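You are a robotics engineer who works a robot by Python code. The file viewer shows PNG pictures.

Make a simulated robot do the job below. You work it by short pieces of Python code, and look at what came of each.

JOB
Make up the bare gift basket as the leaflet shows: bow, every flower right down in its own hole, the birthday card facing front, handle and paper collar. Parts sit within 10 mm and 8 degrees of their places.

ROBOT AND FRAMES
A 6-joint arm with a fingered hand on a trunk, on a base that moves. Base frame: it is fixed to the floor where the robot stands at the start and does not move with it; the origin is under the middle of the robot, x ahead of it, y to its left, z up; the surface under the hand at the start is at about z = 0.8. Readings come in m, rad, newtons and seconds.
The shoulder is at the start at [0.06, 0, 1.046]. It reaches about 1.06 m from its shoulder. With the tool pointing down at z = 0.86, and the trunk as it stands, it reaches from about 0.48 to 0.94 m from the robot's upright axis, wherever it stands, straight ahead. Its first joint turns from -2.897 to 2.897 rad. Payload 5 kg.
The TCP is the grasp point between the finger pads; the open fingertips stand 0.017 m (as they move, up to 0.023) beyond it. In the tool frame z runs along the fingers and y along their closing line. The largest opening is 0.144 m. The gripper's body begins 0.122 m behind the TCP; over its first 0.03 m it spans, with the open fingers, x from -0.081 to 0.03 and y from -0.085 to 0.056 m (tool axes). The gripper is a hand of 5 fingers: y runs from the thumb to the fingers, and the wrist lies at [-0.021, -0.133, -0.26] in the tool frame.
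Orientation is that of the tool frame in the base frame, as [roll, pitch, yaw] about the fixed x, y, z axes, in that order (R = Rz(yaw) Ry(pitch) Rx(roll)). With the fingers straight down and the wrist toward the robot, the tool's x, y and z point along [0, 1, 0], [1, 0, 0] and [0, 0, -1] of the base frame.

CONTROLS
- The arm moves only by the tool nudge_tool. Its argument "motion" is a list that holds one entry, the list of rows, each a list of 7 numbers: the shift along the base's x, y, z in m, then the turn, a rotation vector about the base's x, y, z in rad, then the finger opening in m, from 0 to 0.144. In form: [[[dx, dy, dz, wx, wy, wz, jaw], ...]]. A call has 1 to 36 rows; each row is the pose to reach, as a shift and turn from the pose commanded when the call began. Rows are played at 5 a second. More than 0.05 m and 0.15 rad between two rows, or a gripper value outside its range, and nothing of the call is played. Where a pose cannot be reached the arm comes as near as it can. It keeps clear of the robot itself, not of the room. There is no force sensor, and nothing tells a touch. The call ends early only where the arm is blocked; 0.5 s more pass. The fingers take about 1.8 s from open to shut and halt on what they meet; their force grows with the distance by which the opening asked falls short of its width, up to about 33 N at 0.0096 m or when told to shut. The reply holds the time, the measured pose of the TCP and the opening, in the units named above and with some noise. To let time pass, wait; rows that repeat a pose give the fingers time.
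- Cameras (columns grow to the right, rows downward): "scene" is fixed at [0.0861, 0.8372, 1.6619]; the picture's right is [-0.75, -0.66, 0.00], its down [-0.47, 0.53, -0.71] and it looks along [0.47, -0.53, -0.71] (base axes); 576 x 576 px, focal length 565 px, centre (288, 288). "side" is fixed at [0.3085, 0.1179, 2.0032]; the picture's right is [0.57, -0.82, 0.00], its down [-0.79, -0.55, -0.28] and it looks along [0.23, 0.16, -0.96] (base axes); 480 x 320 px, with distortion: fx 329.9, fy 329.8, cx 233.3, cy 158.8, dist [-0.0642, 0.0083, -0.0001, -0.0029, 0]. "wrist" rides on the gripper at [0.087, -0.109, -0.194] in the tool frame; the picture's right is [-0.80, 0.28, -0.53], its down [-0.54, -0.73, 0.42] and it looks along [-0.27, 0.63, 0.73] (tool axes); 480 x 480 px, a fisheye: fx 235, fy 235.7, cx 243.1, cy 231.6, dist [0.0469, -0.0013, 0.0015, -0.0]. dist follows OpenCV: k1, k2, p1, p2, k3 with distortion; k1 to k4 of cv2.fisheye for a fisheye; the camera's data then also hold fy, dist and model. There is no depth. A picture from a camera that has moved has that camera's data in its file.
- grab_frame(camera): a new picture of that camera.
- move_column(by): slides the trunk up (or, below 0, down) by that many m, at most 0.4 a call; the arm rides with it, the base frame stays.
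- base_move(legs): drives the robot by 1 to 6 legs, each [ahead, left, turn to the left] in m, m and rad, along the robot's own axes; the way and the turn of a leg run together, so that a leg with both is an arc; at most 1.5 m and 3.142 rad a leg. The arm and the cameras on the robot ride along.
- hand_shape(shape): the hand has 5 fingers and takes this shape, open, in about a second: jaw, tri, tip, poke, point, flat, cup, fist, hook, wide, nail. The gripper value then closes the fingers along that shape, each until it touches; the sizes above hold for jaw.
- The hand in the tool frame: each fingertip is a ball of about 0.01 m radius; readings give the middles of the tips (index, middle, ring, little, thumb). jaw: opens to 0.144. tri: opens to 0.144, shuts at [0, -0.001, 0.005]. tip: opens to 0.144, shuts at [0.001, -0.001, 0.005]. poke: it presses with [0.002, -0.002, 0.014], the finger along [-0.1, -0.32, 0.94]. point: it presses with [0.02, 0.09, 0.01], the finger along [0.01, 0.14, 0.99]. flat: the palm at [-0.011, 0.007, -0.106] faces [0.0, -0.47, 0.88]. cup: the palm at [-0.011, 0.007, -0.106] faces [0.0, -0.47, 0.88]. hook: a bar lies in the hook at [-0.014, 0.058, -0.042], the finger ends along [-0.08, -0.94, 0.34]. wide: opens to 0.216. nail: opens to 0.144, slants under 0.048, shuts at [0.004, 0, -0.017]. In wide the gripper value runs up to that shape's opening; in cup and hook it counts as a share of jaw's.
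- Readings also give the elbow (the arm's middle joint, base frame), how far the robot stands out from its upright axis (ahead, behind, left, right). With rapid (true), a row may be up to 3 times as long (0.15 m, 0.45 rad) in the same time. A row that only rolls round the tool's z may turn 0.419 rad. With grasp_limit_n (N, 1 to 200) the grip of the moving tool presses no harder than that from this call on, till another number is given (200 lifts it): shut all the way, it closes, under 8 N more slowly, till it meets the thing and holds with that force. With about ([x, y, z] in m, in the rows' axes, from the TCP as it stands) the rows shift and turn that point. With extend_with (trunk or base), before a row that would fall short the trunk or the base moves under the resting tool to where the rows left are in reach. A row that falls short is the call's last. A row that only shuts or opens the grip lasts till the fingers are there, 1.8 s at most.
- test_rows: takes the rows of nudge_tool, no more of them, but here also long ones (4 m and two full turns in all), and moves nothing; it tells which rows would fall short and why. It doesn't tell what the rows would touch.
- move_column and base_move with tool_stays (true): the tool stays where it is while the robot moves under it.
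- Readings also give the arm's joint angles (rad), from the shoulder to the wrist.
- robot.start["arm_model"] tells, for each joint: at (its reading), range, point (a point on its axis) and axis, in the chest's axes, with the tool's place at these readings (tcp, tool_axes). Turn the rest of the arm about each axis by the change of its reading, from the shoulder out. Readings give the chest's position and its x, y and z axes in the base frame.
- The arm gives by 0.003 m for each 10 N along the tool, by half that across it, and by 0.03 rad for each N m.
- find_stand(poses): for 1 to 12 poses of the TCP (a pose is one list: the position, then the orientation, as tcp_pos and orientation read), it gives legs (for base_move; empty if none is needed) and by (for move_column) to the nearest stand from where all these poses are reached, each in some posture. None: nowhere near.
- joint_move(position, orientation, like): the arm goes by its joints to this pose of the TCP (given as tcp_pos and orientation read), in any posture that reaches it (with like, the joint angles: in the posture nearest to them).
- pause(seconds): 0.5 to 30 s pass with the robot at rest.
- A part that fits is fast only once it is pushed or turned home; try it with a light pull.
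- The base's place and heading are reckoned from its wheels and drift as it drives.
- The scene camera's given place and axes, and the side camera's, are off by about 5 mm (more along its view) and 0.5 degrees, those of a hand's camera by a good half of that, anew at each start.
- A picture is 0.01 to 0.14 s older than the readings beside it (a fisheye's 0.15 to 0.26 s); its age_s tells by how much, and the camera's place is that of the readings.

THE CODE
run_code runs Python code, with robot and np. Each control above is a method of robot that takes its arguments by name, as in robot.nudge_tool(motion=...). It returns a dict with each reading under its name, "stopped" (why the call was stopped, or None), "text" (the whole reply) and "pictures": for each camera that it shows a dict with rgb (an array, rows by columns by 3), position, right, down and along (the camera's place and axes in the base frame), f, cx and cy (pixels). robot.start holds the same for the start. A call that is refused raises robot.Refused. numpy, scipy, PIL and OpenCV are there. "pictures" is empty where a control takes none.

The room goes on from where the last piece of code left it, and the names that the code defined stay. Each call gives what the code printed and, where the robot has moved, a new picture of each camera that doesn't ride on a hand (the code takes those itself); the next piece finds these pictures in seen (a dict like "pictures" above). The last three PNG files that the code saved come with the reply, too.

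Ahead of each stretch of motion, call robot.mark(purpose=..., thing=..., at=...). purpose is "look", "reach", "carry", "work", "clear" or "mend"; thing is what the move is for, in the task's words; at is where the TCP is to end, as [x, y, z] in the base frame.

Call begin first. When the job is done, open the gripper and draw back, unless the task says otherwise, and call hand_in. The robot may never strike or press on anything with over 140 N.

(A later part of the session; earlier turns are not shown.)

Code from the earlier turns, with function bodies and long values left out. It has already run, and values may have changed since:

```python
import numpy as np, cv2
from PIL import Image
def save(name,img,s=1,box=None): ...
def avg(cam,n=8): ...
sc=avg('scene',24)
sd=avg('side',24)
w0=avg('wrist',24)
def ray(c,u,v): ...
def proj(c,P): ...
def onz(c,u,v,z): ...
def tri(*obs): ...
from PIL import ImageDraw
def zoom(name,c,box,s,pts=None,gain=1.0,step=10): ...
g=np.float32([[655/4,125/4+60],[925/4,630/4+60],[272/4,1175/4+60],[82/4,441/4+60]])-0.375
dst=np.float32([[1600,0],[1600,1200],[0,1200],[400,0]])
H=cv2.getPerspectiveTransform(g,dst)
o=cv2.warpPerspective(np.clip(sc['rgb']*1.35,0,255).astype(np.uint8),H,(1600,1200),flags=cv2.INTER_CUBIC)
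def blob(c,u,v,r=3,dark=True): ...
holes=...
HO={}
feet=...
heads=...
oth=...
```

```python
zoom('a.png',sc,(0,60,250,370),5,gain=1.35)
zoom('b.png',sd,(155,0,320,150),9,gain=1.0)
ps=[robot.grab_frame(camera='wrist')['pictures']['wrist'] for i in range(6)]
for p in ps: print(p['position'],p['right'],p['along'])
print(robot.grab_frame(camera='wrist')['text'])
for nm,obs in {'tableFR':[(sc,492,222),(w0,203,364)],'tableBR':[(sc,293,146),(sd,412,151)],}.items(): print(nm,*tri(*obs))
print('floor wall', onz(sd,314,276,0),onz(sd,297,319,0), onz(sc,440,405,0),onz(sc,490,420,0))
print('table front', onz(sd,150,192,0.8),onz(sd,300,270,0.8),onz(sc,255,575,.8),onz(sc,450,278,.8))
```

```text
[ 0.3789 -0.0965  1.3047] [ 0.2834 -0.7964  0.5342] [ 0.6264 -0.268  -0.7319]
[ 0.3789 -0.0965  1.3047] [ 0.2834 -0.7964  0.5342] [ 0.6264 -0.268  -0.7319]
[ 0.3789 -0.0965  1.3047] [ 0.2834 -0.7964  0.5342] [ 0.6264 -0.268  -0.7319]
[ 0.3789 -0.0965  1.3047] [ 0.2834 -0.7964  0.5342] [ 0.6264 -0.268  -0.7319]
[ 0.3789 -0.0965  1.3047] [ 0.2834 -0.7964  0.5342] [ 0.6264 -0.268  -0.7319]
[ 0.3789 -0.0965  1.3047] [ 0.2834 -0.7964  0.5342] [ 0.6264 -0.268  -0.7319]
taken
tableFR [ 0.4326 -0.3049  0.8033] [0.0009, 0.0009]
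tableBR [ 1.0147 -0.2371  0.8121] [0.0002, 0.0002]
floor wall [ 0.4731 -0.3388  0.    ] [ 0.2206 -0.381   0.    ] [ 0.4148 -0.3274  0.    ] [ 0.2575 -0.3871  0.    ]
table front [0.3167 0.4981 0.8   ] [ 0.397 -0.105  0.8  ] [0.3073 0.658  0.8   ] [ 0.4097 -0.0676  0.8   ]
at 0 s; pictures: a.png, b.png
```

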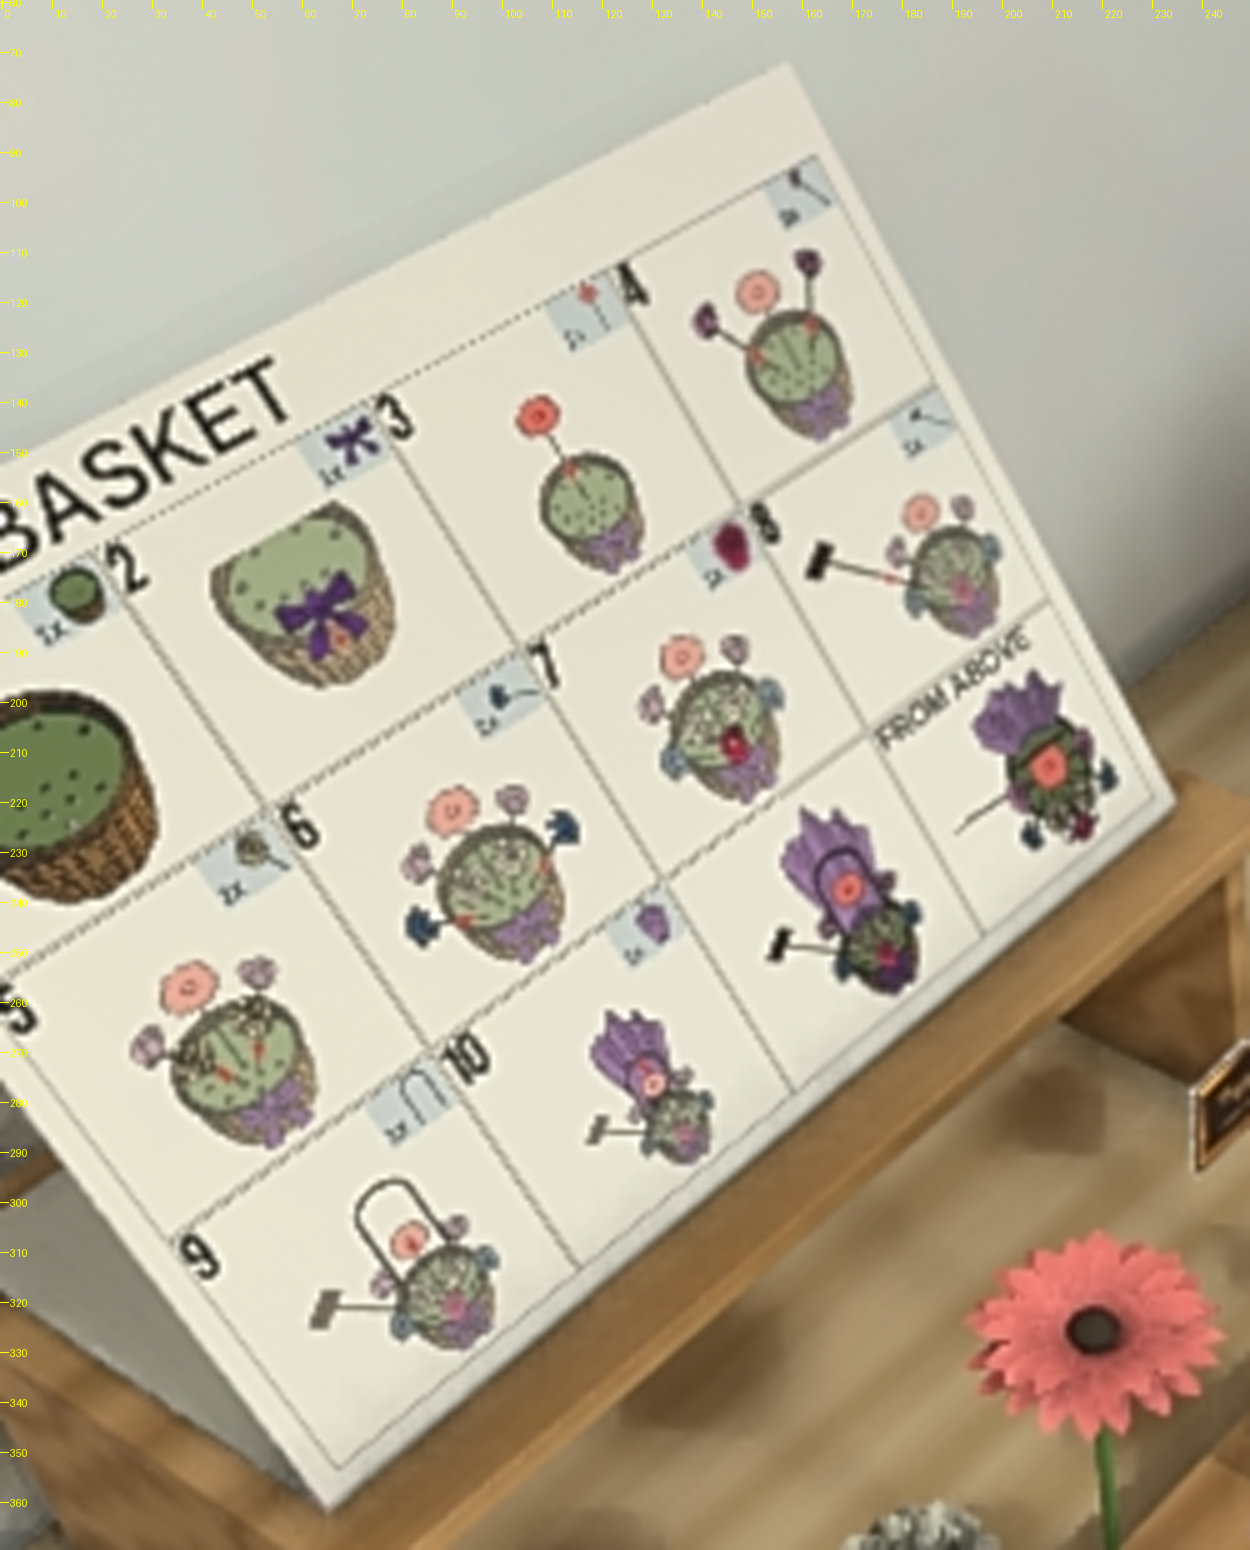

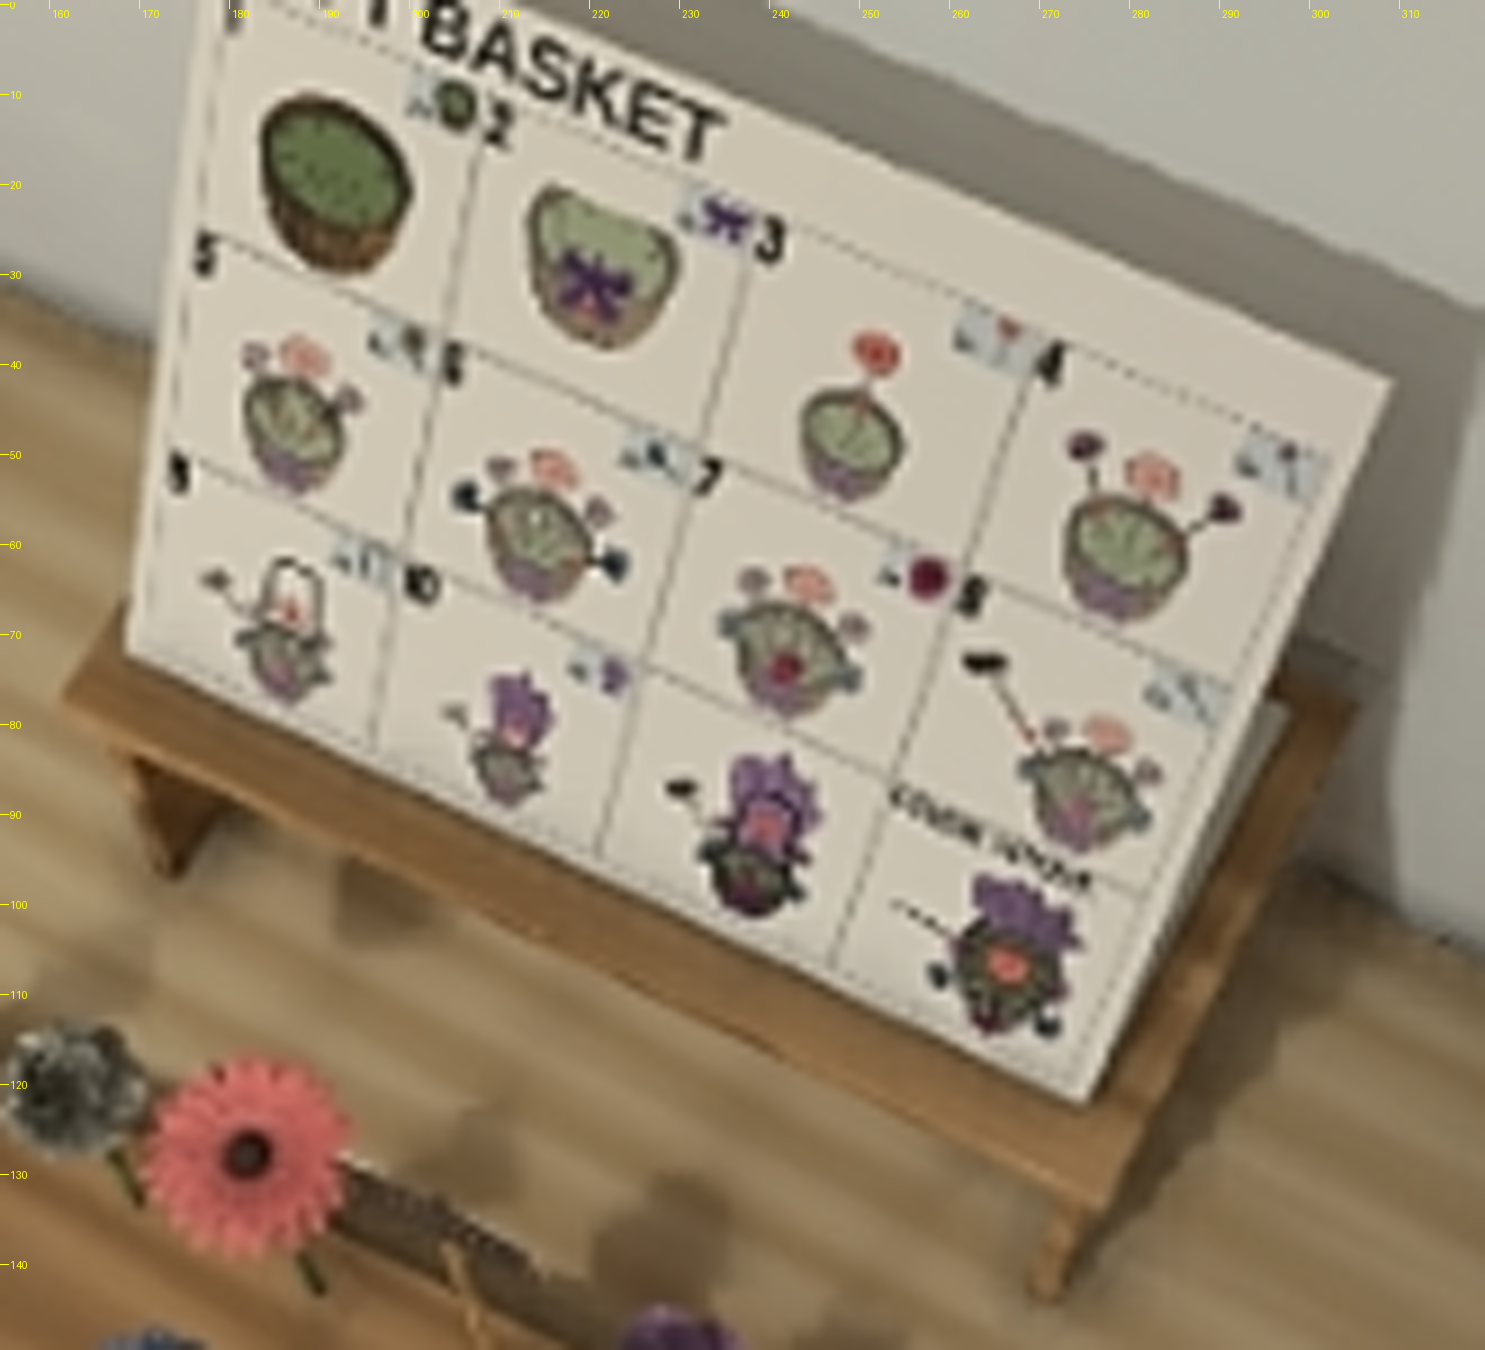

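```python
from scipy.optimize import least_squares
from scipy.spatial.transform import Rotation as Rot
LC={'TR':((157.5,72),(309.3,41.7)),'BR':((234.8,219.5),(275.3,122.3)),'BL':((65.3,361.8),(168.2,72))}
L3={k:tri((sc,*a),(sd,*b))[0] for k,(a,b) in LC.items()};print(L3,np.linalg.norm(L3['TR']-L3['BR']),np.linalg.norm(L3['BL']-L3['BR']))
# grid points in scene (col,row from bottom-left)
G={(0,0):(67.3,353.2),(1,0):(115.6,313),(2,0):(158.4,277.7),(3,0):(196.5,246.2),(4,0):(230.5,218),(0,1):(33.5,307.5),(1,1):(85.7,269.6),(2,1):(131.5,236),(3,1):(172.8,206.2),(4,1):(209.3,179.4),(1,2):(53.7,221.8),(2,2):(102.8,190.3),(3,2):(147,162),(4,2):(186.7,136.5),(4,3):(162.7,90.3),(3,3):(120,114)}
ks=list(G)
def f(p):
    R=Rot.from_rotvec(p[3:6]).as_matrix()
    return np.concatenate([proj(sc,p[:3]+R[:,0]*k[0]*0.12+R[:,1]*k[1]*p[6])-G[k] for k in ks])
ex=(L3['BR']-L3['BL']);ex/=np.linalg.norm(ex);ey=L3['TR']-L3['BR'];ey-=ex*(ey@ex);ey/=np.linalg.norm(ey)
s=least_squares(f,np.r_[L3['BL'],Rot.from_matrix(np.c_[ex,ey,np.cross(ex,ey)]).as_rotvec(),0.11]);print(s.x,np.abs(s.fun).max())
LP=s.x;LR=Rot.from_rotvec(LP[3:6]).as_matrix();print(LR)
def panel(c,i,j,ppm=6000,LP=LP,gain=1.35):
    LR=Rot.from_rotvec(LP[3:6]).as_matrix()
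    W=int(0.12*ppm);Hh=int(LP[6]*ppm)
    yy,xx=np.mgrid[0:Hh,0:W]
    P=LP[:3]+LR[:,0]*(i*0.12+xx[...,None]/ppm)+LR[:,1]*((j+1)*LP[6]-yy[...,None]/ppm)
    q=proj(c,P).astype(np.float32)
    return np.clip(cv2.remap(c['rgb'].astype(np.float32),q[...,0],q[...,1],cv2.INTER_LANCZOS4)*gain,0,255)
save('a.png',np.vstack([np.hstack([panel(sc,3,2),panel(sc,0,1)]),np.hstack([panel(sc,1,1),panel(sc,2,1)])]))
save('b.png',np.vstack([np.hstack([panel(sc,3,1),panel(sc,0,0)]),np.hstack([panel(sc,2,0),panel(sc,3,0)])]))
save('c.png',np.vstack([np.hstack([panel(sc,0,2),panel(sc,1,2)]),np.hstack([panel(sc,2,2),panel(sc,1,0)])]))
```

```text
{'TR': array([0.8921, 0.2654, 1.231 ]), 'BR': array([0.7442, 0.2463, 0.9719]), 'BL': array([0.6914, 0.6637, 0.97  ])} 0.29889958586287063 0.42072349803107406
[ 0.8285  0.6159  0.8344  0.8401 -0.7693 -1.3061  0.1048] 0.6586976280010219
[[ 0.1115  0.4938 -0.8624]
 [-0.9937  0.0674 -0.0899]
 [ 0.0137  0.867   0.4982]]
at 0 s; pictures: a.png, b.png, c.png
```

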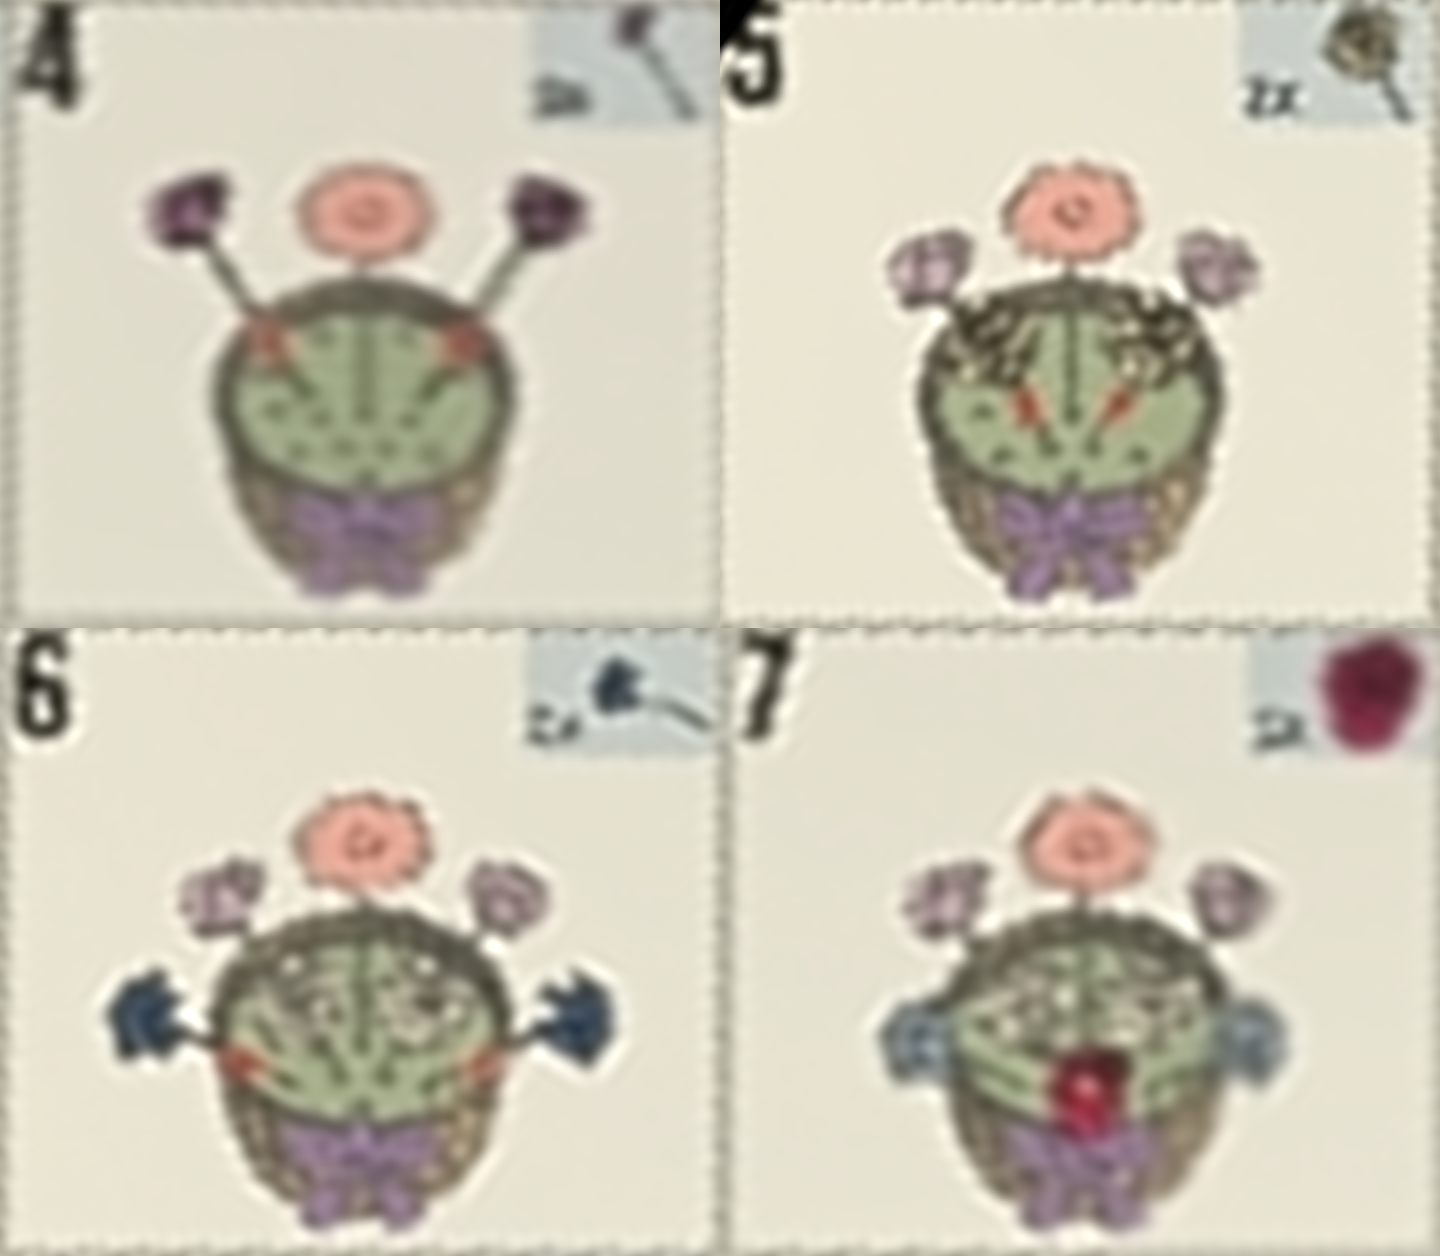

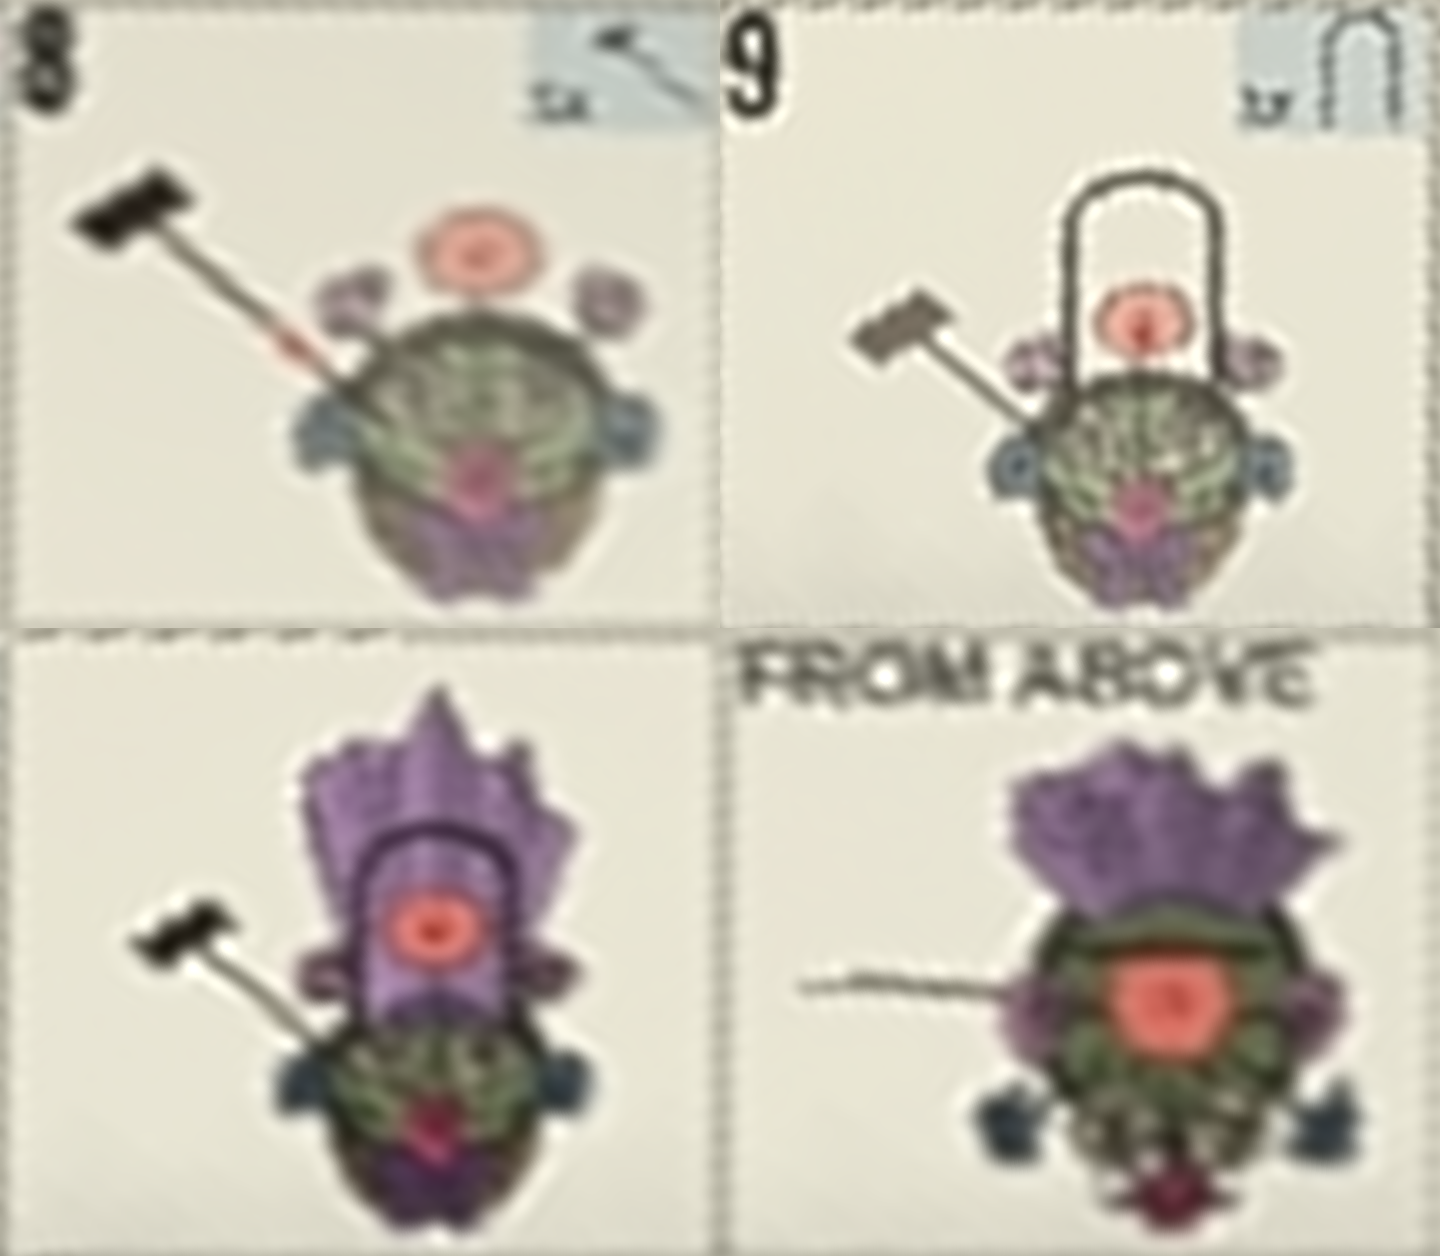

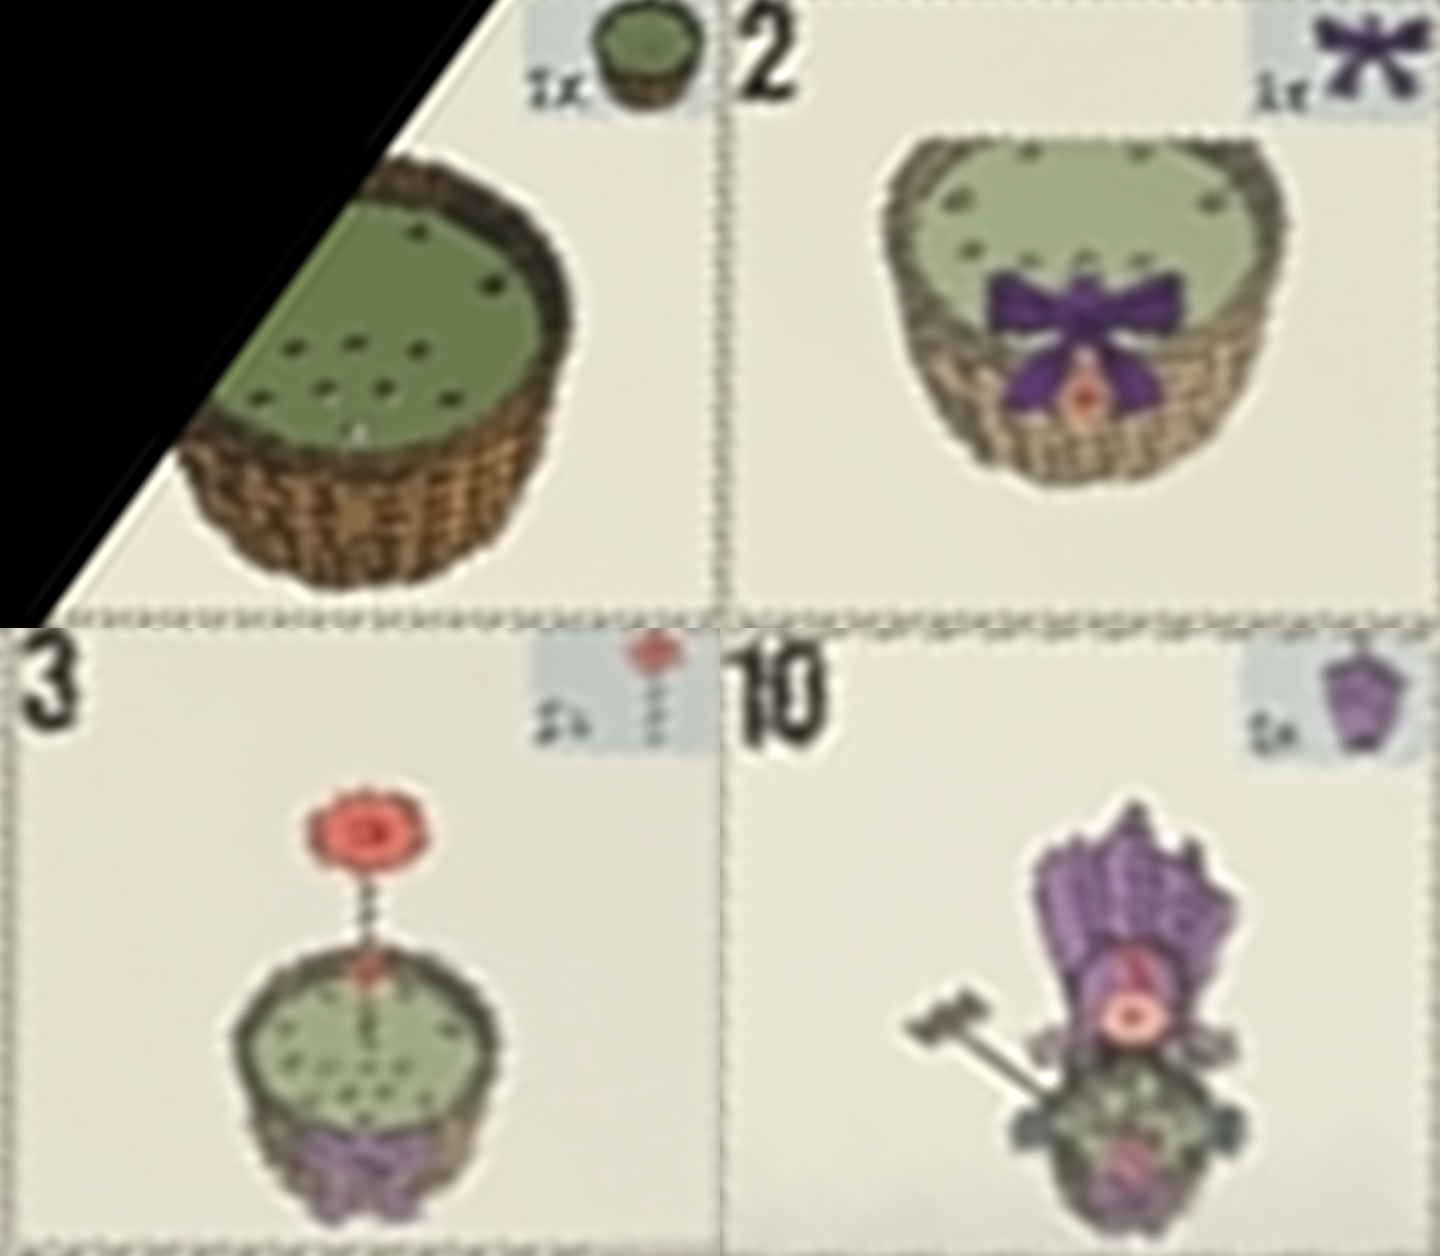

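```python
AM=robot.start['arm_model']
JI=[0,1,3,4,5,6]
q0=np.array(AM['at'])
TA=np.array(AM['tool_axes']).T
def rv(a,t): 
    a=np.asarray(a,float);a=a/np.linalg.norm(a)
    K=np.array([[0,-a[2],a[1]],[a[2],0,-a[0]],[-a[1],a[0],0]]);return np.eye(3)+np.sin(t)*K+(1-np.cos(t))*K@K
def fk(q,chest=(0,0,1.047),pts=False):
    R=np.eye(3);t=np.zeros(3);out=[]
    for i in JI:
        p=np.array(AM['point'][i]);Ri=rv(AM['axis'][i],q[i]-q0[i])
        out.append(R@p+t+chest)
        t=t+R@(p-Ri@p);R=R@Ri
    P=R@np.array(AM['tcp'])+t+chest
    return (P,R@TA,out) if pts else (P,R@TA)
lo=np.array([AM['range'][i][0] for i in JI]);hi=np.array([AM['range'][i][1] for i in JI])
def full(x): q=np.zeros(7);q[JI]=x;return q
def ik(P,R,qs,chest=(0,0,1.047)):
    def f(x):
        p,r=fk(full(x),chest);return np.r_[p-P,0.3*Rot.from_matrix(r@R.T).as_rotvec()]
    s=least_squares(f,np.clip(np.array(qs)[JI],lo+1e-3,hi-1e-3),bounds=(lo,hi),max_nfev=60)
    return full(s.x),np.linalg.norm(s.fun)
print(fk(q0))
yaw=np.radians(7.2);eb=np.array([np.cos(yaw),np.sin(yaw),0]);el=np.array([-np.sin(yaw),np.cos(yaw),0]);ez=np.array([0,0,1.])
HP={k:tri(*o)[0] for k,o in HO.items()}
for k in HP: d=HP[k]-HP['gerb'];print(k,d@eb,d@el)
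def nrm(v): v=np.asarray(v,float);return v/np.linalg.norm(v)
U={k:nrm(np.r_[(HP[k]-HP['gerb'])[:2],0.06]) for k in HP}
Ls={'gerb':.171,'pur':.147,'car':.132,'blu':.125,'red':.12,'card':.21}
def frame(z,yhint):
    z=nrm(z);y=np.asarray(yhint,float);y=nrm(y-z*(y@z));return np.c_[np.cross(y,z),y,z]
for k in ['gerb','purL','purR','carL','carR','bluL','bluR','red','card']:
    L=Ls.get(k,Ls.get(k[:3]));P=HP[k]+U[k]*L
    print(k,P,np.degrees(np.arccos(U[k][2])))
    for ang in (-90,-60,-30,0,30,60,90):
        R=frame(ez*-1,rv(ez,np.radians(ang))@eb)
        ax=np.cross(ez,U[k]); 
        if np.linalg.norm(ax)>1e-6: R=rv(ax,np.arccos(U[k][2]))@R
        q,e=ik(P+U[k]*0.05,R,q0)
        print('   ',ang,q.round(2),round(e,4), 'wrist',(P+U[k]*0.05+R@[-0.021,-0.133,-0.26]).round(2))
```

```text
(array([ 0.4872, -0.1836,  1.1132]), array([[ 0.0008,  1.    ,  0.    ],
       [ 1.    , -0.0008, -0.0003],
       [-0.0003,  0.    , -1.    ]]))
gerb 0.0 0.0
purL -0.0029183656655413135 0.024778599908384043
purR -0.003056826599717488 -0.024648632774369312
carL -0.024323090221763335 0.011785123008445187
carR -0.024334738504572875 -0.01171340290828659
bluL -0.030231182136860484 0.0383249113181329
bluR -0.030134715531771057 -0.03800863948464105
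red -0.047125567613983475 -1.6236389570496723e-05
card 0.002712999820113897 0.04964079669385421
hanL 0.031510300684907636 0.05555410388920869
hanR 0.03149448852307149 -0.054758986881998165
colL 0.06058604846830681 0.024515027429136565
colR 0.05978527458023438 -0.023660951026455736
gerb [0.5407 0.083  1.054 ] 0.0
    -90 [-0.45  0.12  0.    1.62 -1.26  1.99  1.27] 0.0 wrist [0.5  0.21 1.36]
    -60 [-0.43 -0.08  0.    1.84 -1.11  1.53  1.06] 0.0 wrist [0.44 0.18 1.36]
    -30 [-0.32 -0.23  0.    1.98 -0.81  1.1   0.63] 0.0 wrist [0.41 0.12 1.36]
    0 [-0.13 -0.27  0.    2.02 -0.23  0.87 -0.22] 0.0 wrist [0.41 0.05 1.36]
    30 [ 0.04 -0.17  0.    1.93  0.21  1.08 -1.19] 0.0 wrist [ 0.45 -0.01  1.36]
    60 [ 0.11  0.01  0.    1.75  0.22  1.48 -1.88] 0.0 wrist [ 0.51 -0.05  1.36]
    90 [ 0.09  0.2   0.    1.52  0.01  1.92 -2.45] 0.0 wrist [ 0.58 -0.05  1.36]
purL [0.5211 0.162  1.0185] 22.57906137392319
    -90 [-0.78  0.37  0.    1.56 -1.71  2.37  1.39] 0.0 wrist [0.46 0.4  1.25]
    -60 [-0.82  0.18  0.    1.79 -1.58  1.94  1.26] 0.0 wrist [0.4  0.36 1.26]
    -30 [-0.79 -0.01  0.    1.97 -1.43  1.5   1.01] 0.0 wrist [0.36 0.31 1.28]
    0 [-0.67 -0.15  0.    2.05 -1.11  1.09  0.52] 0.0 wrist [0.36 0.24 1.31]
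    30 [-0.5  -0.17  0.    2.   -0.57  0.91 -0.33] 0.0 wrist [0.4  0.19 1.33]
    60 [-0.37 -0.06  0.    1.85 -0.2   1.13 -1.23] 0.0 wrist [0.46 0.16 1.35]
    90 [-0.33  0.13  0.    1.63 -0.21  1.55 -1.9 ] 0.0 wrist [0.53 0.16 1.36]
purR [0.5408 0.0019 1.0193] 22.487482108063602
    -90 [-0.01 -0.01  0.    1.79 -0.71  1.54  1.08] 0.0 wrist [0.5  0.   1.36]
    -60 [ 0.08 -0.17  0.    1.99 -0.43  1.11  0.68] 0.0 wrist [ 0.44 -0.03  1.34]
    -30 [ 0.24 -0.23  0.    2.1   0.1   0.87 -0.14] 0.0 wrist [ 0.41 -0.09  1.32]
    0 [ 0.41 -0.15  0.    2.09  0.56  1.04 -1.13] 0.0 wrist [ 0.41 -0.15  1.29]
    30 [ 0.49  0.03  0.    1.96  0.6   1.43 -1.85] 0.0 wrist [ 0.45 -0.21  1.27]
    60 [ 0.49  0.22  0.    1.76  0.4   1.84 -2.43] 0.0 wrist [ 0.51 -0.24  1.26]
    90 [ 0.43  0.39  0.    1.53  0.07  2.25 -3.  ] 0.002 wrist [ 0.58 -0.24  1.26]
carL [0.4637 0.109  1.0032] 24.24981611633321
    -90 [-0.83 -0.14  0.    2.17 -1.42  1.86  2.04] 0.0 wrist [0.31 0.28 1.25]
    -60 [-0.88 -0.31  0.    2.37 -1.54  1.62  1.81] 0.0 wrist [0.26 0.24 1.24]
    -30 [-0.83 -0.53  0.    2.55 -1.56  1.24  1.52] 0.0 wrist [0.22 0.18 1.23]
    0 [-0.59 -0.67  0.    2.57 -1.22  0.71  0.91] 0.0156 wrist [0.22 0.11 1.24]
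    30 [-0.25 -0.71  0.    2.57  0.09  0.42 -0.77] 0.0017 wrist [0.25 0.05 1.26]
    60 [-0.08 -0.56  0.    2.41  0.45  0.84 -1.84] 0.0 wrist [0.31 0.02 1.29]
    90 [-0.07 -0.37  0.    2.21  0.23  1.22 -2.32] 0.0 wrist [0.37 0.02 1.32]
carR [0.4725 0.0389 1.0037] 24.233381196182794
    -90 [-0.35 -0.46  0.    2.32 -0.97  1.32  1.78] 0.0 wrist [0.33 0.1  1.3 ]
    -60 [-0.3  -0.65  0.    2.51 -0.97  0.93  1.51] 0.0 wrist [0.27 0.06 1.27]
    -30 [-0.03 -0.73  0.    2.57 -0.37  0.49  0.6 ] 0.0185 wrist [0.24 0.01 1.25]
    0 [ 0.32 -0.65  0.    2.57  0.87  0.68 -1.28] 0.0192 wrist [ 0.25 -0.06  1.23]
    30 [ 0.5  -0.49  0.    2.52  0.93  1.16 -2.16] 0.0 wrist [ 0.28 -0.12  1.23]
    60 [ 0.51 -0.28  0.    2.33  0.66  1.51 -2.66] 0.0 wrist [ 0.34 -0.16  1.25]
    90 [ 0.41 -0.15  0.    2.13  0.35  1.73 -3.  ] 0.0082 wrist [ 0.41 -0.16  1.27]
bluL [0.4496 0.1726 0.9799] 39.13016193139001
    -90 [-1.07  0.29  0.    1.97 -1.72  2.31  2.04] 0.0 wrist [0.29 0.42 1.15]
    -60 [-1.14  0.16  0.    2.17 -1.81  2.1   1.79] 0.0 wrist [0.23 0.38 1.14]
    -30 [-1.17 -0.03  0.    2.36 -1.84  1.79  1.54] 0.0 wrist [0.2  0.32 1.15]
    0 [-1.11 -0.27  0.    2.5  -1.76  1.37  1.19] 0.0 wrist [0.19 0.26 1.18]
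    30 [-0.94 -0.44  0.    2.51 -1.44  0.9   0.61] 0.0 wrist [0.22 0.21 1.22]
    60 [-0.74 -0.43  0.    2.4  -0.74  0.7  -0.45] 0.0 wrist [0.27 0.19 1.26]
    90 [-0.64 -0.29  0.    2.21 -0.36  0.96 -1.4 ] 0.0 wrist [0.33 0.2  1.29]
bluR [ 0.4748 -0.0257  0.9808] 38.95278714681133
    -90 [ 0.29 -0.46  0.    2.38 -0.2   0.95  1.01] 0.0 wrist [ 0.33 -0.08  1.28]
    -60 [ 0.46 -0.56  0.    2.54  0.37  0.66  0.13] 0.0 wrist [ 0.27 -0.1   1.24]
    -30 [ 0.68 -0.45  0.    2.57  0.99  0.89 -1.12] 0.0092 wrist [ 0.25 -0.15  1.2 ]
    0 [ 0.82 -0.24  0.    2.53  1.05  1.33 -2.01] 0.0 wrist [ 0.26 -0.21  1.16]
    30 [ 0.84 -0.01  0.    2.36  0.81  1.71 -2.63] 0.0 wrist [ 0.3  -0.26  1.14]
    60 [ 0.76  0.12  0.    2.15  0.53  1.94 -3.  ] 0.0229 wrist [ 0.36 -0.3   1.14]
    90 [ 0.55  0.09  0.    1.99  0.35  1.89 -3.  ] 0.1068 wrist [ 0.42 -0.3   1.16]
red [0.4204 0.0678 0.9773] 38.14701855888309
    -90 [-0.89 -0.52  0.    2.57 -1.38  1.62  2.42] 0.017 wrist [0.2  0.17 1.21]
    -60 [-0.96 -0.51  0.    2.57 -1.56  1.61  2.07] 0.0656 wrist [0.15 0.14 1.17]
    -30 [-0.86 -0.64  0.    2.57 -1.54  1.33  1.59] 0.1117 wrist [0.13 0.08 1.14]
    0 [-0.13 -0.84  0.    2.57 -0.13  0.48 -0.13] 0.1303 wrist [0.13 0.01 1.14]
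    30 [ 0.45 -0.65  0.    2.57  0.89  1.13 -2.21] 0.1009 wrist [ 0.16 -0.05  1.16]
    60 [ 0.49 -0.57  0.    2.57  0.75  1.39 -2.81] 0.0526 wrist [ 0.21 -0.09  1.19]
    90 [ 0.33 -0.63  0.    2.57  0.55  1.36 -3.  ] 0.0146 wrist [ 0.26 -0.09  1.23]
card [0.5276 0.2662 1.0443] 39.644510141740106
    -90 [-0.93  0.67  0.    1.24 -2.28  2.86  0.88] 0.054 wrist [0.48 0.56 1.2 ]
    -60 [-0.98  0.63  0.    1.25 -2.14  2.59  0.64] 0.0 wrist [0.42 0.53 1.22]
    -30 [-0.98  0.43  0.    1.47 -1.73  2.03  0.62] 0.0 wrist [0.38 0.49 1.26]
    0 [-0.93  0.28  0.    1.57 -1.4   1.64  0.3 ] 0.0 wrist [0.38 0.43 1.3 ]
    30 [-0.82  0.23  0.    1.54 -1.02  1.44 -0.26] 0.0 wrist [0.42 0.39 1.34]
    60 [-0.71  0.3   0.    1.39 -0.7   1.54 -0.96] 0.0 wrist [0.48 0.36 1.36]
    90 [-0.64  0.48  0.    1.12 -0.65  1.94 -1.67] 0.0 wrist [0.55 0.36 1.37]
at 0 s; pictures: none, as the robot has not moved
```

```python
def Rdown(ang,u=ez):
    R=frame(-ez,rv(ez,np.radians(ang))@eb)
    ax=np.cross(ez,u)
    if np.linalg.norm(ax)>1e-6: R=rv(ax,np.arccos(np.clip(u[2],-1,1)))@R
    return R
def headP(k): return HP[k]+U[k]*Ls.get(k,Ls.get(k[:3]))
RK={'purA':[0.528,0.6489],'carA':[0.5373,0.5652],'gerb':[0.5491,0.4801],'card':[0.558,0.3974],'purB':[0.5705,0.3114],'bluA':[0.4394,0.638],'bluB':[0.4596,0.4691],'carB':[0.4696,0.3856],'red':[0.481,0.300]}
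poses={}
for k,a in [('gerb',0),('purL',20),('purR',-30),('carL',-95),('carR',-140),('bluL',50),('bluL',-130),('bluR',-50),('red',-90),('red',90),('card',0)]:
    for d in (0,0.06): poses[(k,a,d)]=(headP(k)+U[k]*d,Rdown(a,U[k]))
for k in ('purA','bluA','card'):
    for d in (0,.1): poses[('r'+k,0,d)]=(np.r_[RK[k],(1.06 if k=='card' else 0.98)+d],Rdown(0))
poses['bow']=(np.array([.472,-.163,.885]),Rdown(-90));poses['bow2']=(np.array([.44,.07,.9]),Rdown(-90))
poses['han']=(np.array([.585,-.15,1.06]),Rdown(0));poses['han2']=(np.array([.57,.087,1.25]),Rdown(0))
poses['col']=(np.array([.74,-.13,1.05]),Rdown(0));poses['col2']=(np.array([.70,.1,1.18]),Rdown(0))
def ikseed(P,R,ch):
    best=None
    y=R[:,1];a=np.arctan2(y[1],y[0])-np.arctan2(P[1]-ch[1],P[0]-ch[0])
    for s in ([0,0,0,1.8,-1.2,1.8,1.3],[0,0,0,1.8,0,1,0],[0,0,0,1.8,.3,1.6,-2]):
        s=np.array(s,float);s[0]=-np.arctan2(P[1]-ch[1],P[0]-ch[0]);q,e=ik(P,R,s,ch)
        if best is None or e<best[1]-1e-4: best=(q,e)
        if e<1e-4:break
    return best
for ch in [(0,0,1.047),(-.1,.1,1.047),(-.15,.1,1.047),(-.15,.2,1.047),(-.12,.2,1.047)]:
    print(ch)
    for k,(P,R) in poses.items():
        q,e=ikseed(P,R,np.array(ch))
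        m=np.min(np.r_[q[JI]-lo,hi-q[JI]])
        if e>1e-3 or m<0.15 or q[3]<0.6: print('   ',k,q.round(2),round(e,3))
```

```text
(0, 0, 1.047)
    ('bluL', 50, 0) [-0.68 -0.4   0.    2.51 -1.03  0.53  0.03] 0.0
    ('bluL', 50, 0.06) [-0.82 -0.46  0.    2.43 -0.99  0.74 -0.07] 0.0
    ('bluR', -50, 0) [ 0.4  -0.43  0.    2.57  0.72  0.51 -0.25] 0.016
    ('bluR', -50, 0.06) [ 0.56 -0.56  0.    2.56  0.63  0.71 -0.32] 0.0
    ('red', -90, 0) [-0.81 -0.35  0.    2.57 -1.38  1.43  2.59] 0.017
    ('red', -90, 0.06) [-0.91 -0.55  0.    2.57 -1.39  1.66  2.39] 0.016
    ('red', 90, 0) [ 0.38 -0.39  0.    2.57  0.69  1.32  3.  ] 0.014
    ('red', 90, 0.06) [ 0.35 -0.66  0.    2.57  0.52  1.4  -3.  ] 0.014
    ('rpurA', 0, 0.1) [-1.06  0.89  0.    0.53 -1.    1.59  0.49] 0.0
(-0.1, 0.1, 1.047)
    ('red', -90, 0) [-0.28 -0.29  0.    2.54 -1.47  0.92  2.59] 0.0
    ('red', -90, 0.06) [-0.31 -0.5   0.    2.57 -1.34  1.04  2.33] 0.001
    ('red', 90, 0) [ 0.5  -0.04  0.    2.23  0.63  1.36  2.93] 0.0
    ('red', 90, 0.06) [ 0.56 -0.19  0.    2.25  0.51  1.51  2.96] 0.0
(-0.15, 0.1, 1.047)
    ('red', -90, 0.06) [-0.25 -0.34  0.    2.45 -1.37  0.97  2.39] 0.0
    ('red', 90, 0) [0.44 0.08 0.   2.1  0.66 1.32 2.98] 0.0
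    ('red', 90, 0.06) [ 0.5  -0.06  0.    2.14  0.56  1.45  3.  ] 0.002
    ('rpurA', 0, 0.1) [-0.81  0.98  0.    0.37 -0.85  1.53  0.25] 0.0
    col [ 0.36  1.12  0.    0.21 -0.1   1.41 -0.91] 0.019
    col2 [ 0.06  0.93  0.    0.21 -0.38  1.64 -0.66] 0.001
(-0.15, 0.2, 1.047)
    ('red', -90, 0) [ 0.07 -0.17  0.    2.44 -1.54  0.61  2.59] 0.0
    ('red', -90, 0.06) [ 0.1  -0.37  0.    2.47 -1.29  0.65  2.27] 0.0
    col [ 0.48  1.14  0.    0.21 -0.01  1.36 -1.01] 0.047
    col2 [ 0.21  0.93  0.    0.21 -0.29  1.63 -0.79] 0.009
(-0.12, 0.2, 1.047)
    ('red', -90, 0) [ 0.08 -0.26  0.    2.52 -1.52  0.61  2.57] 0.0
    ('red', -90, 0.06) [ 0.11 -0.47  0.    2.55 -1.25  0.65  2.21] 0.0
    col [ 0.5   1.13  0.    0.21 -0.03  1.43 -1.05] 0.029
    col2 [ 0.21  0.72  0.    0.56 -0.21  1.48 -0.77] 0.0
at 0 s; pictures: none, as the robot has not moved
```

```python
def sheet(name,ims,cols=None):
    cols=cols or len(ims);W=max(i.size[0] for i in ims);H=max(i.size[1] for i in ims);rows=(len(ims)+cols-1)//cols
    o=Image.new('RGB',(W*cols,H*rows))
    for n,i in enumerate(ims): o.paste(i,((n%cols)*W,(n//cols)*H))
    o.save(name)
sheet('a.png',[zoom(None,sc,(430,193,480,248),14,gain=1.6,step=5),zoom(None,w0,(132,290,190,340),13,gain=1.5,step=5),zoom(None,sc,(380,250,420,295),16,gain=1.6,step=5),zoom(None,sd,(255,212,285,238),24,gain=1.3,step=5)],2)
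```

```text
at 0 s; pictures: a.png
```

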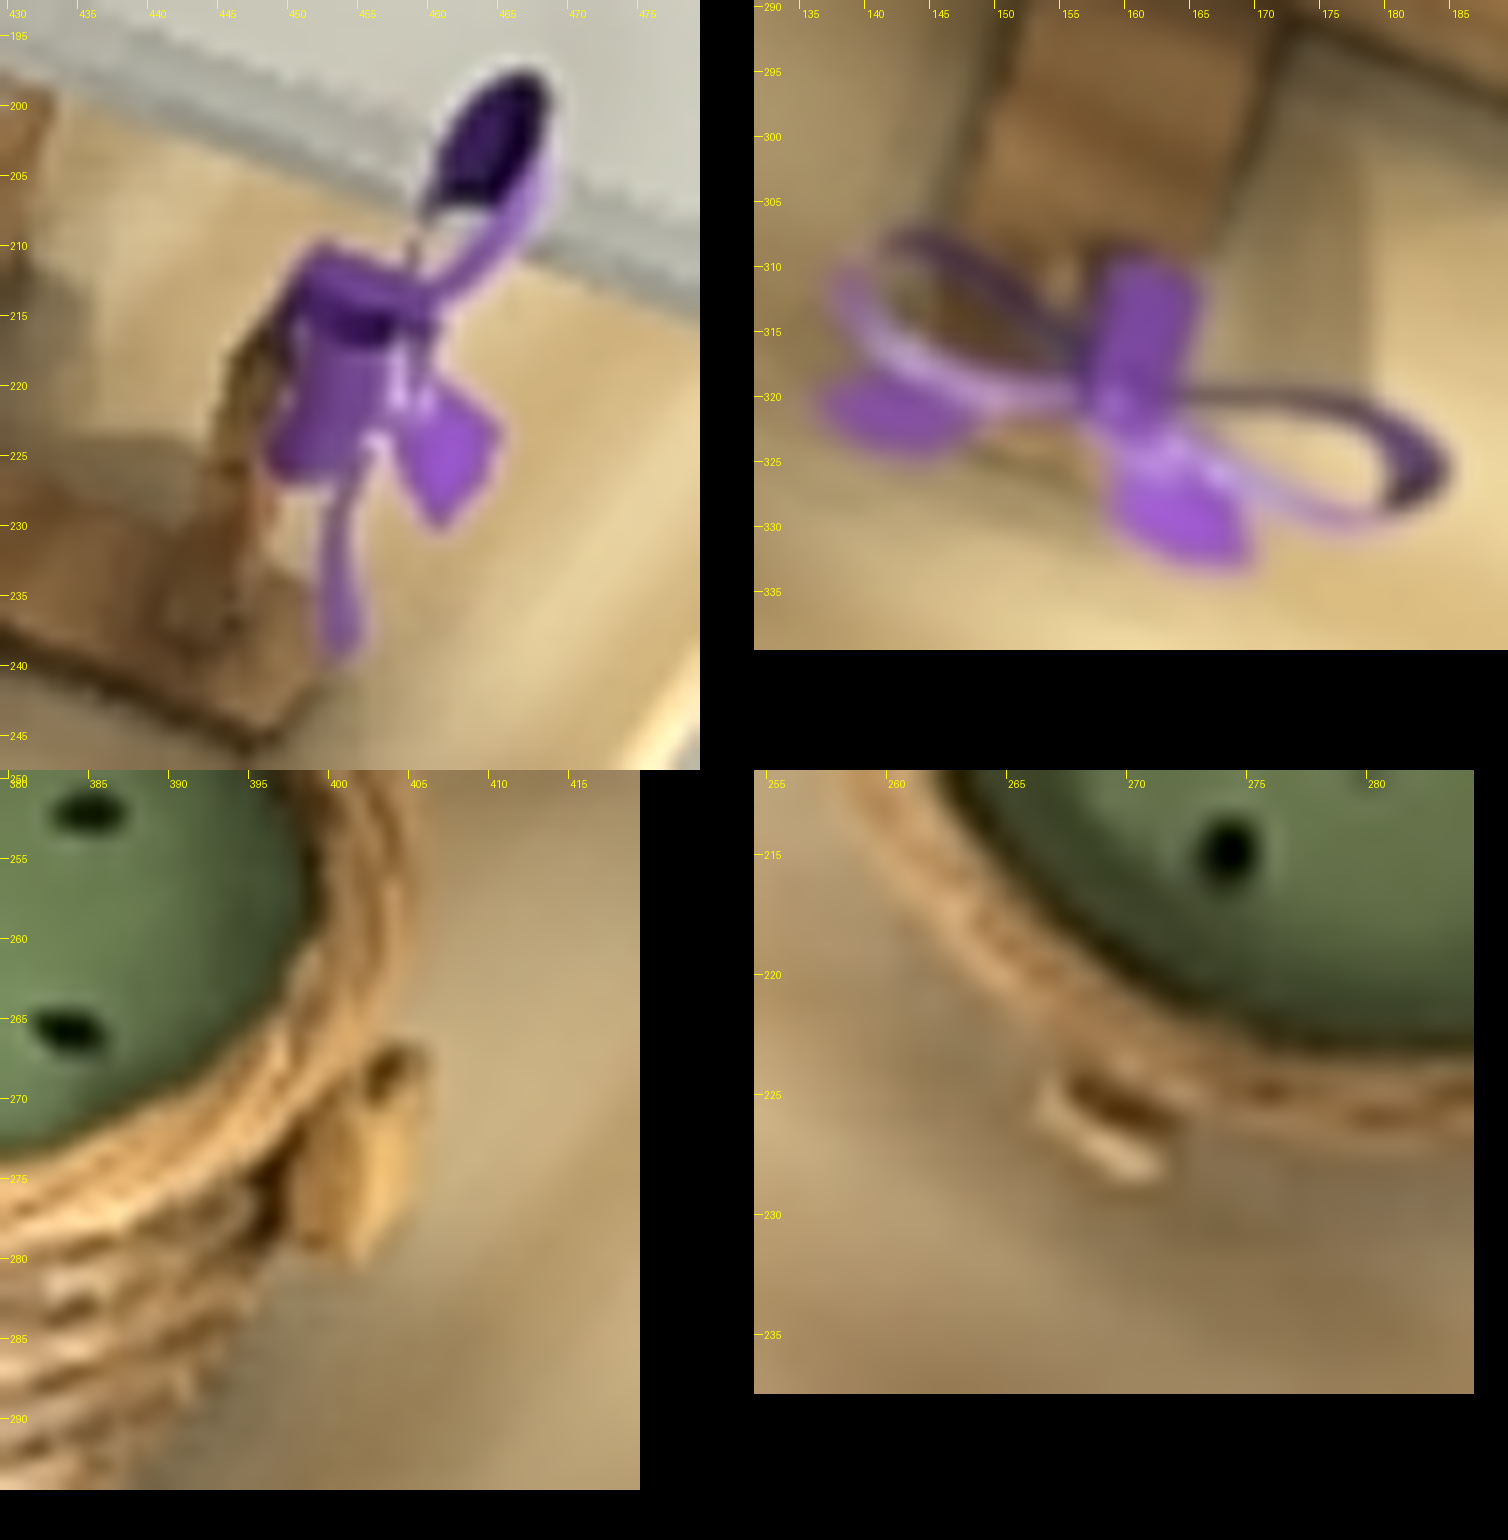

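```python
ST={'P':np.array(robot.start['tcp_pos']),'R':Rot.from_euler('xyz',robot.start['orientation']).as_matrix(),'jaw':0.144,'r':robot.start}
ST['cP']=ST['P'].copy();ST['cR']=ST['R'].copy()
LOG=[]
def upd(r):
    ST['r']=r;ST['P']=np.array(r['tcp_pos']);ST['R']=Rot.from_euler('xyz',r['orientation']).as_matrix()
def rows_for(wps,v=0.04,w=0.12,ease=True):
    # wps: list of (P,R,jaw); smooth spline-like path from commanded pose
    P0,R0,j0=ST['cP'],ST['cR'],ST['jaw']
    pts=[(P0,R0,j0)]
    for P,R,j in wps: pts.append((np.array(P,float) if P is not None else pts[-1][0],R if R is not None else pts[-1][1],j if j is not None else pts[-1][2]))
    seg=[max(np.linalg.norm(b[0]-a[0])/v,np.linalg.norm(Rot.from_matrix(b[1]@a[1].T).as_rotvec())/w,1e-3) for a,b in zip(pts,pts[1:])]
    T=np.r_[0,np.cumsum(seg)];tot=T[-1]
    if ease and tot>2.5:
        n=int(np.ceil(tot+1.0));sp=np.ones(n);sp[0]=.5;sp[-1]=.35;
        if n>5: sp[-2]=.75
        ts=np.cumsum(sp)/sp.sum()*tot
    else:
        n=max(1,int(np.ceil(tot-1e-6)));ts=np.arange(1,n+1)/n*tot
    def at(t):
        i=min(np.searchsorted(T,t,side='right')-1,len(seg)-1);i=max(i,0);s=np.clip((t-T[i])/seg[i],0,1);a,b=pts[i],pts[i+1]
        return a[0]+(b[0]-a[0])*s,Rot.from_rotvec(Rot.from_matrix(b[1]@a[1].T).as_rotvec()*s).as_matrix()@a[1],a[2]+(b[2]-a[2])*s
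    out=[]
    for t in ts:
        P,R,j=at(t);h=min(0.7,t,tot-t)
        if h>0 and len(seg)>1: P=(at(t-h)[0]+2*P+at(t+h)[0])/4
        out.append((P,R,j))
    rows=[[*(P-P0),*Rot.from_matrix(R@R0.T).as_rotvec(),float(np.clip(j,0,0.144))] for P,R,j in out]
    return [[float(x) for x in r] for r in rows],out
def show(r):
    e=Rot.from_matrix(ST['R']@ST['cR'].T).as_rotvec()
    print('t',r['clock'],'stop',r['stopped'],'tcp',ST['P'],'dP',(ST['P']-ST['cP'])*1000,'dR',e*1000,'open',r['opening'],'q',r['joint angles'],'ch',r['chest position'][2])
def go(wps,v=0.04,w=0.12,ease=True,**kw):
    rows,out=rows_for(wps,v,w,ease)
    assert len(rows)<=36,len(rows)
    r=robot.nudge_tool(motion=[rows],**kw);upd(r)
    ST['cP'],ST['cR'],ST['jaw']=out[-1]
    show(r)
    if r['stopped'] or np.linalg.norm(ST['P']-ST['cP'])>0.006: print(r['text'])
    return r
def test(wps,v=0.04,w=0.12):
    rows,out=rows_for(wps,v,w);r=robot.test_rows(motion=[rows]);print(len(rows),r['text']);return r
def mark(p,t,at): robot.mark(purpose=p,thing=t,at=[float(x) for x in at])
SH={}
def snap(name,n=6,cams=('wrist','scene','side')):
    d={c:avg(c,n) for c in cams};d['P']=ST['P'].copy();d['R']=ST['R'].copy();d['r']={k:v for k,v in ST['r'].items() if k!='pictures'};SH[name]=d;return d
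SH['0']={'wrist':w0,'scene':sc,'side':sd,'P':ST['P'].copy(),'R':ST['R'].copy()}
bowP=np.array([0.466,-0.164,0.885])
wp=[(bowP+[0,0.005,0.17],Rdown(-60),0.135),(bowP+[0,0,0.07],Rdown(-90),0.128)]
test(wp)
```

```text
14 every row is in reach
fingertips at the last pose, as now bent (base frame): [[0.485, -0.244, 0.95], [0.46, -0.248, 0.949], [0.437, -0.251, 0.955], [0.415, -0.251, 0.981], [0.455, -0.082, 0.953]]
at 0 s; pictures: scene, side
```

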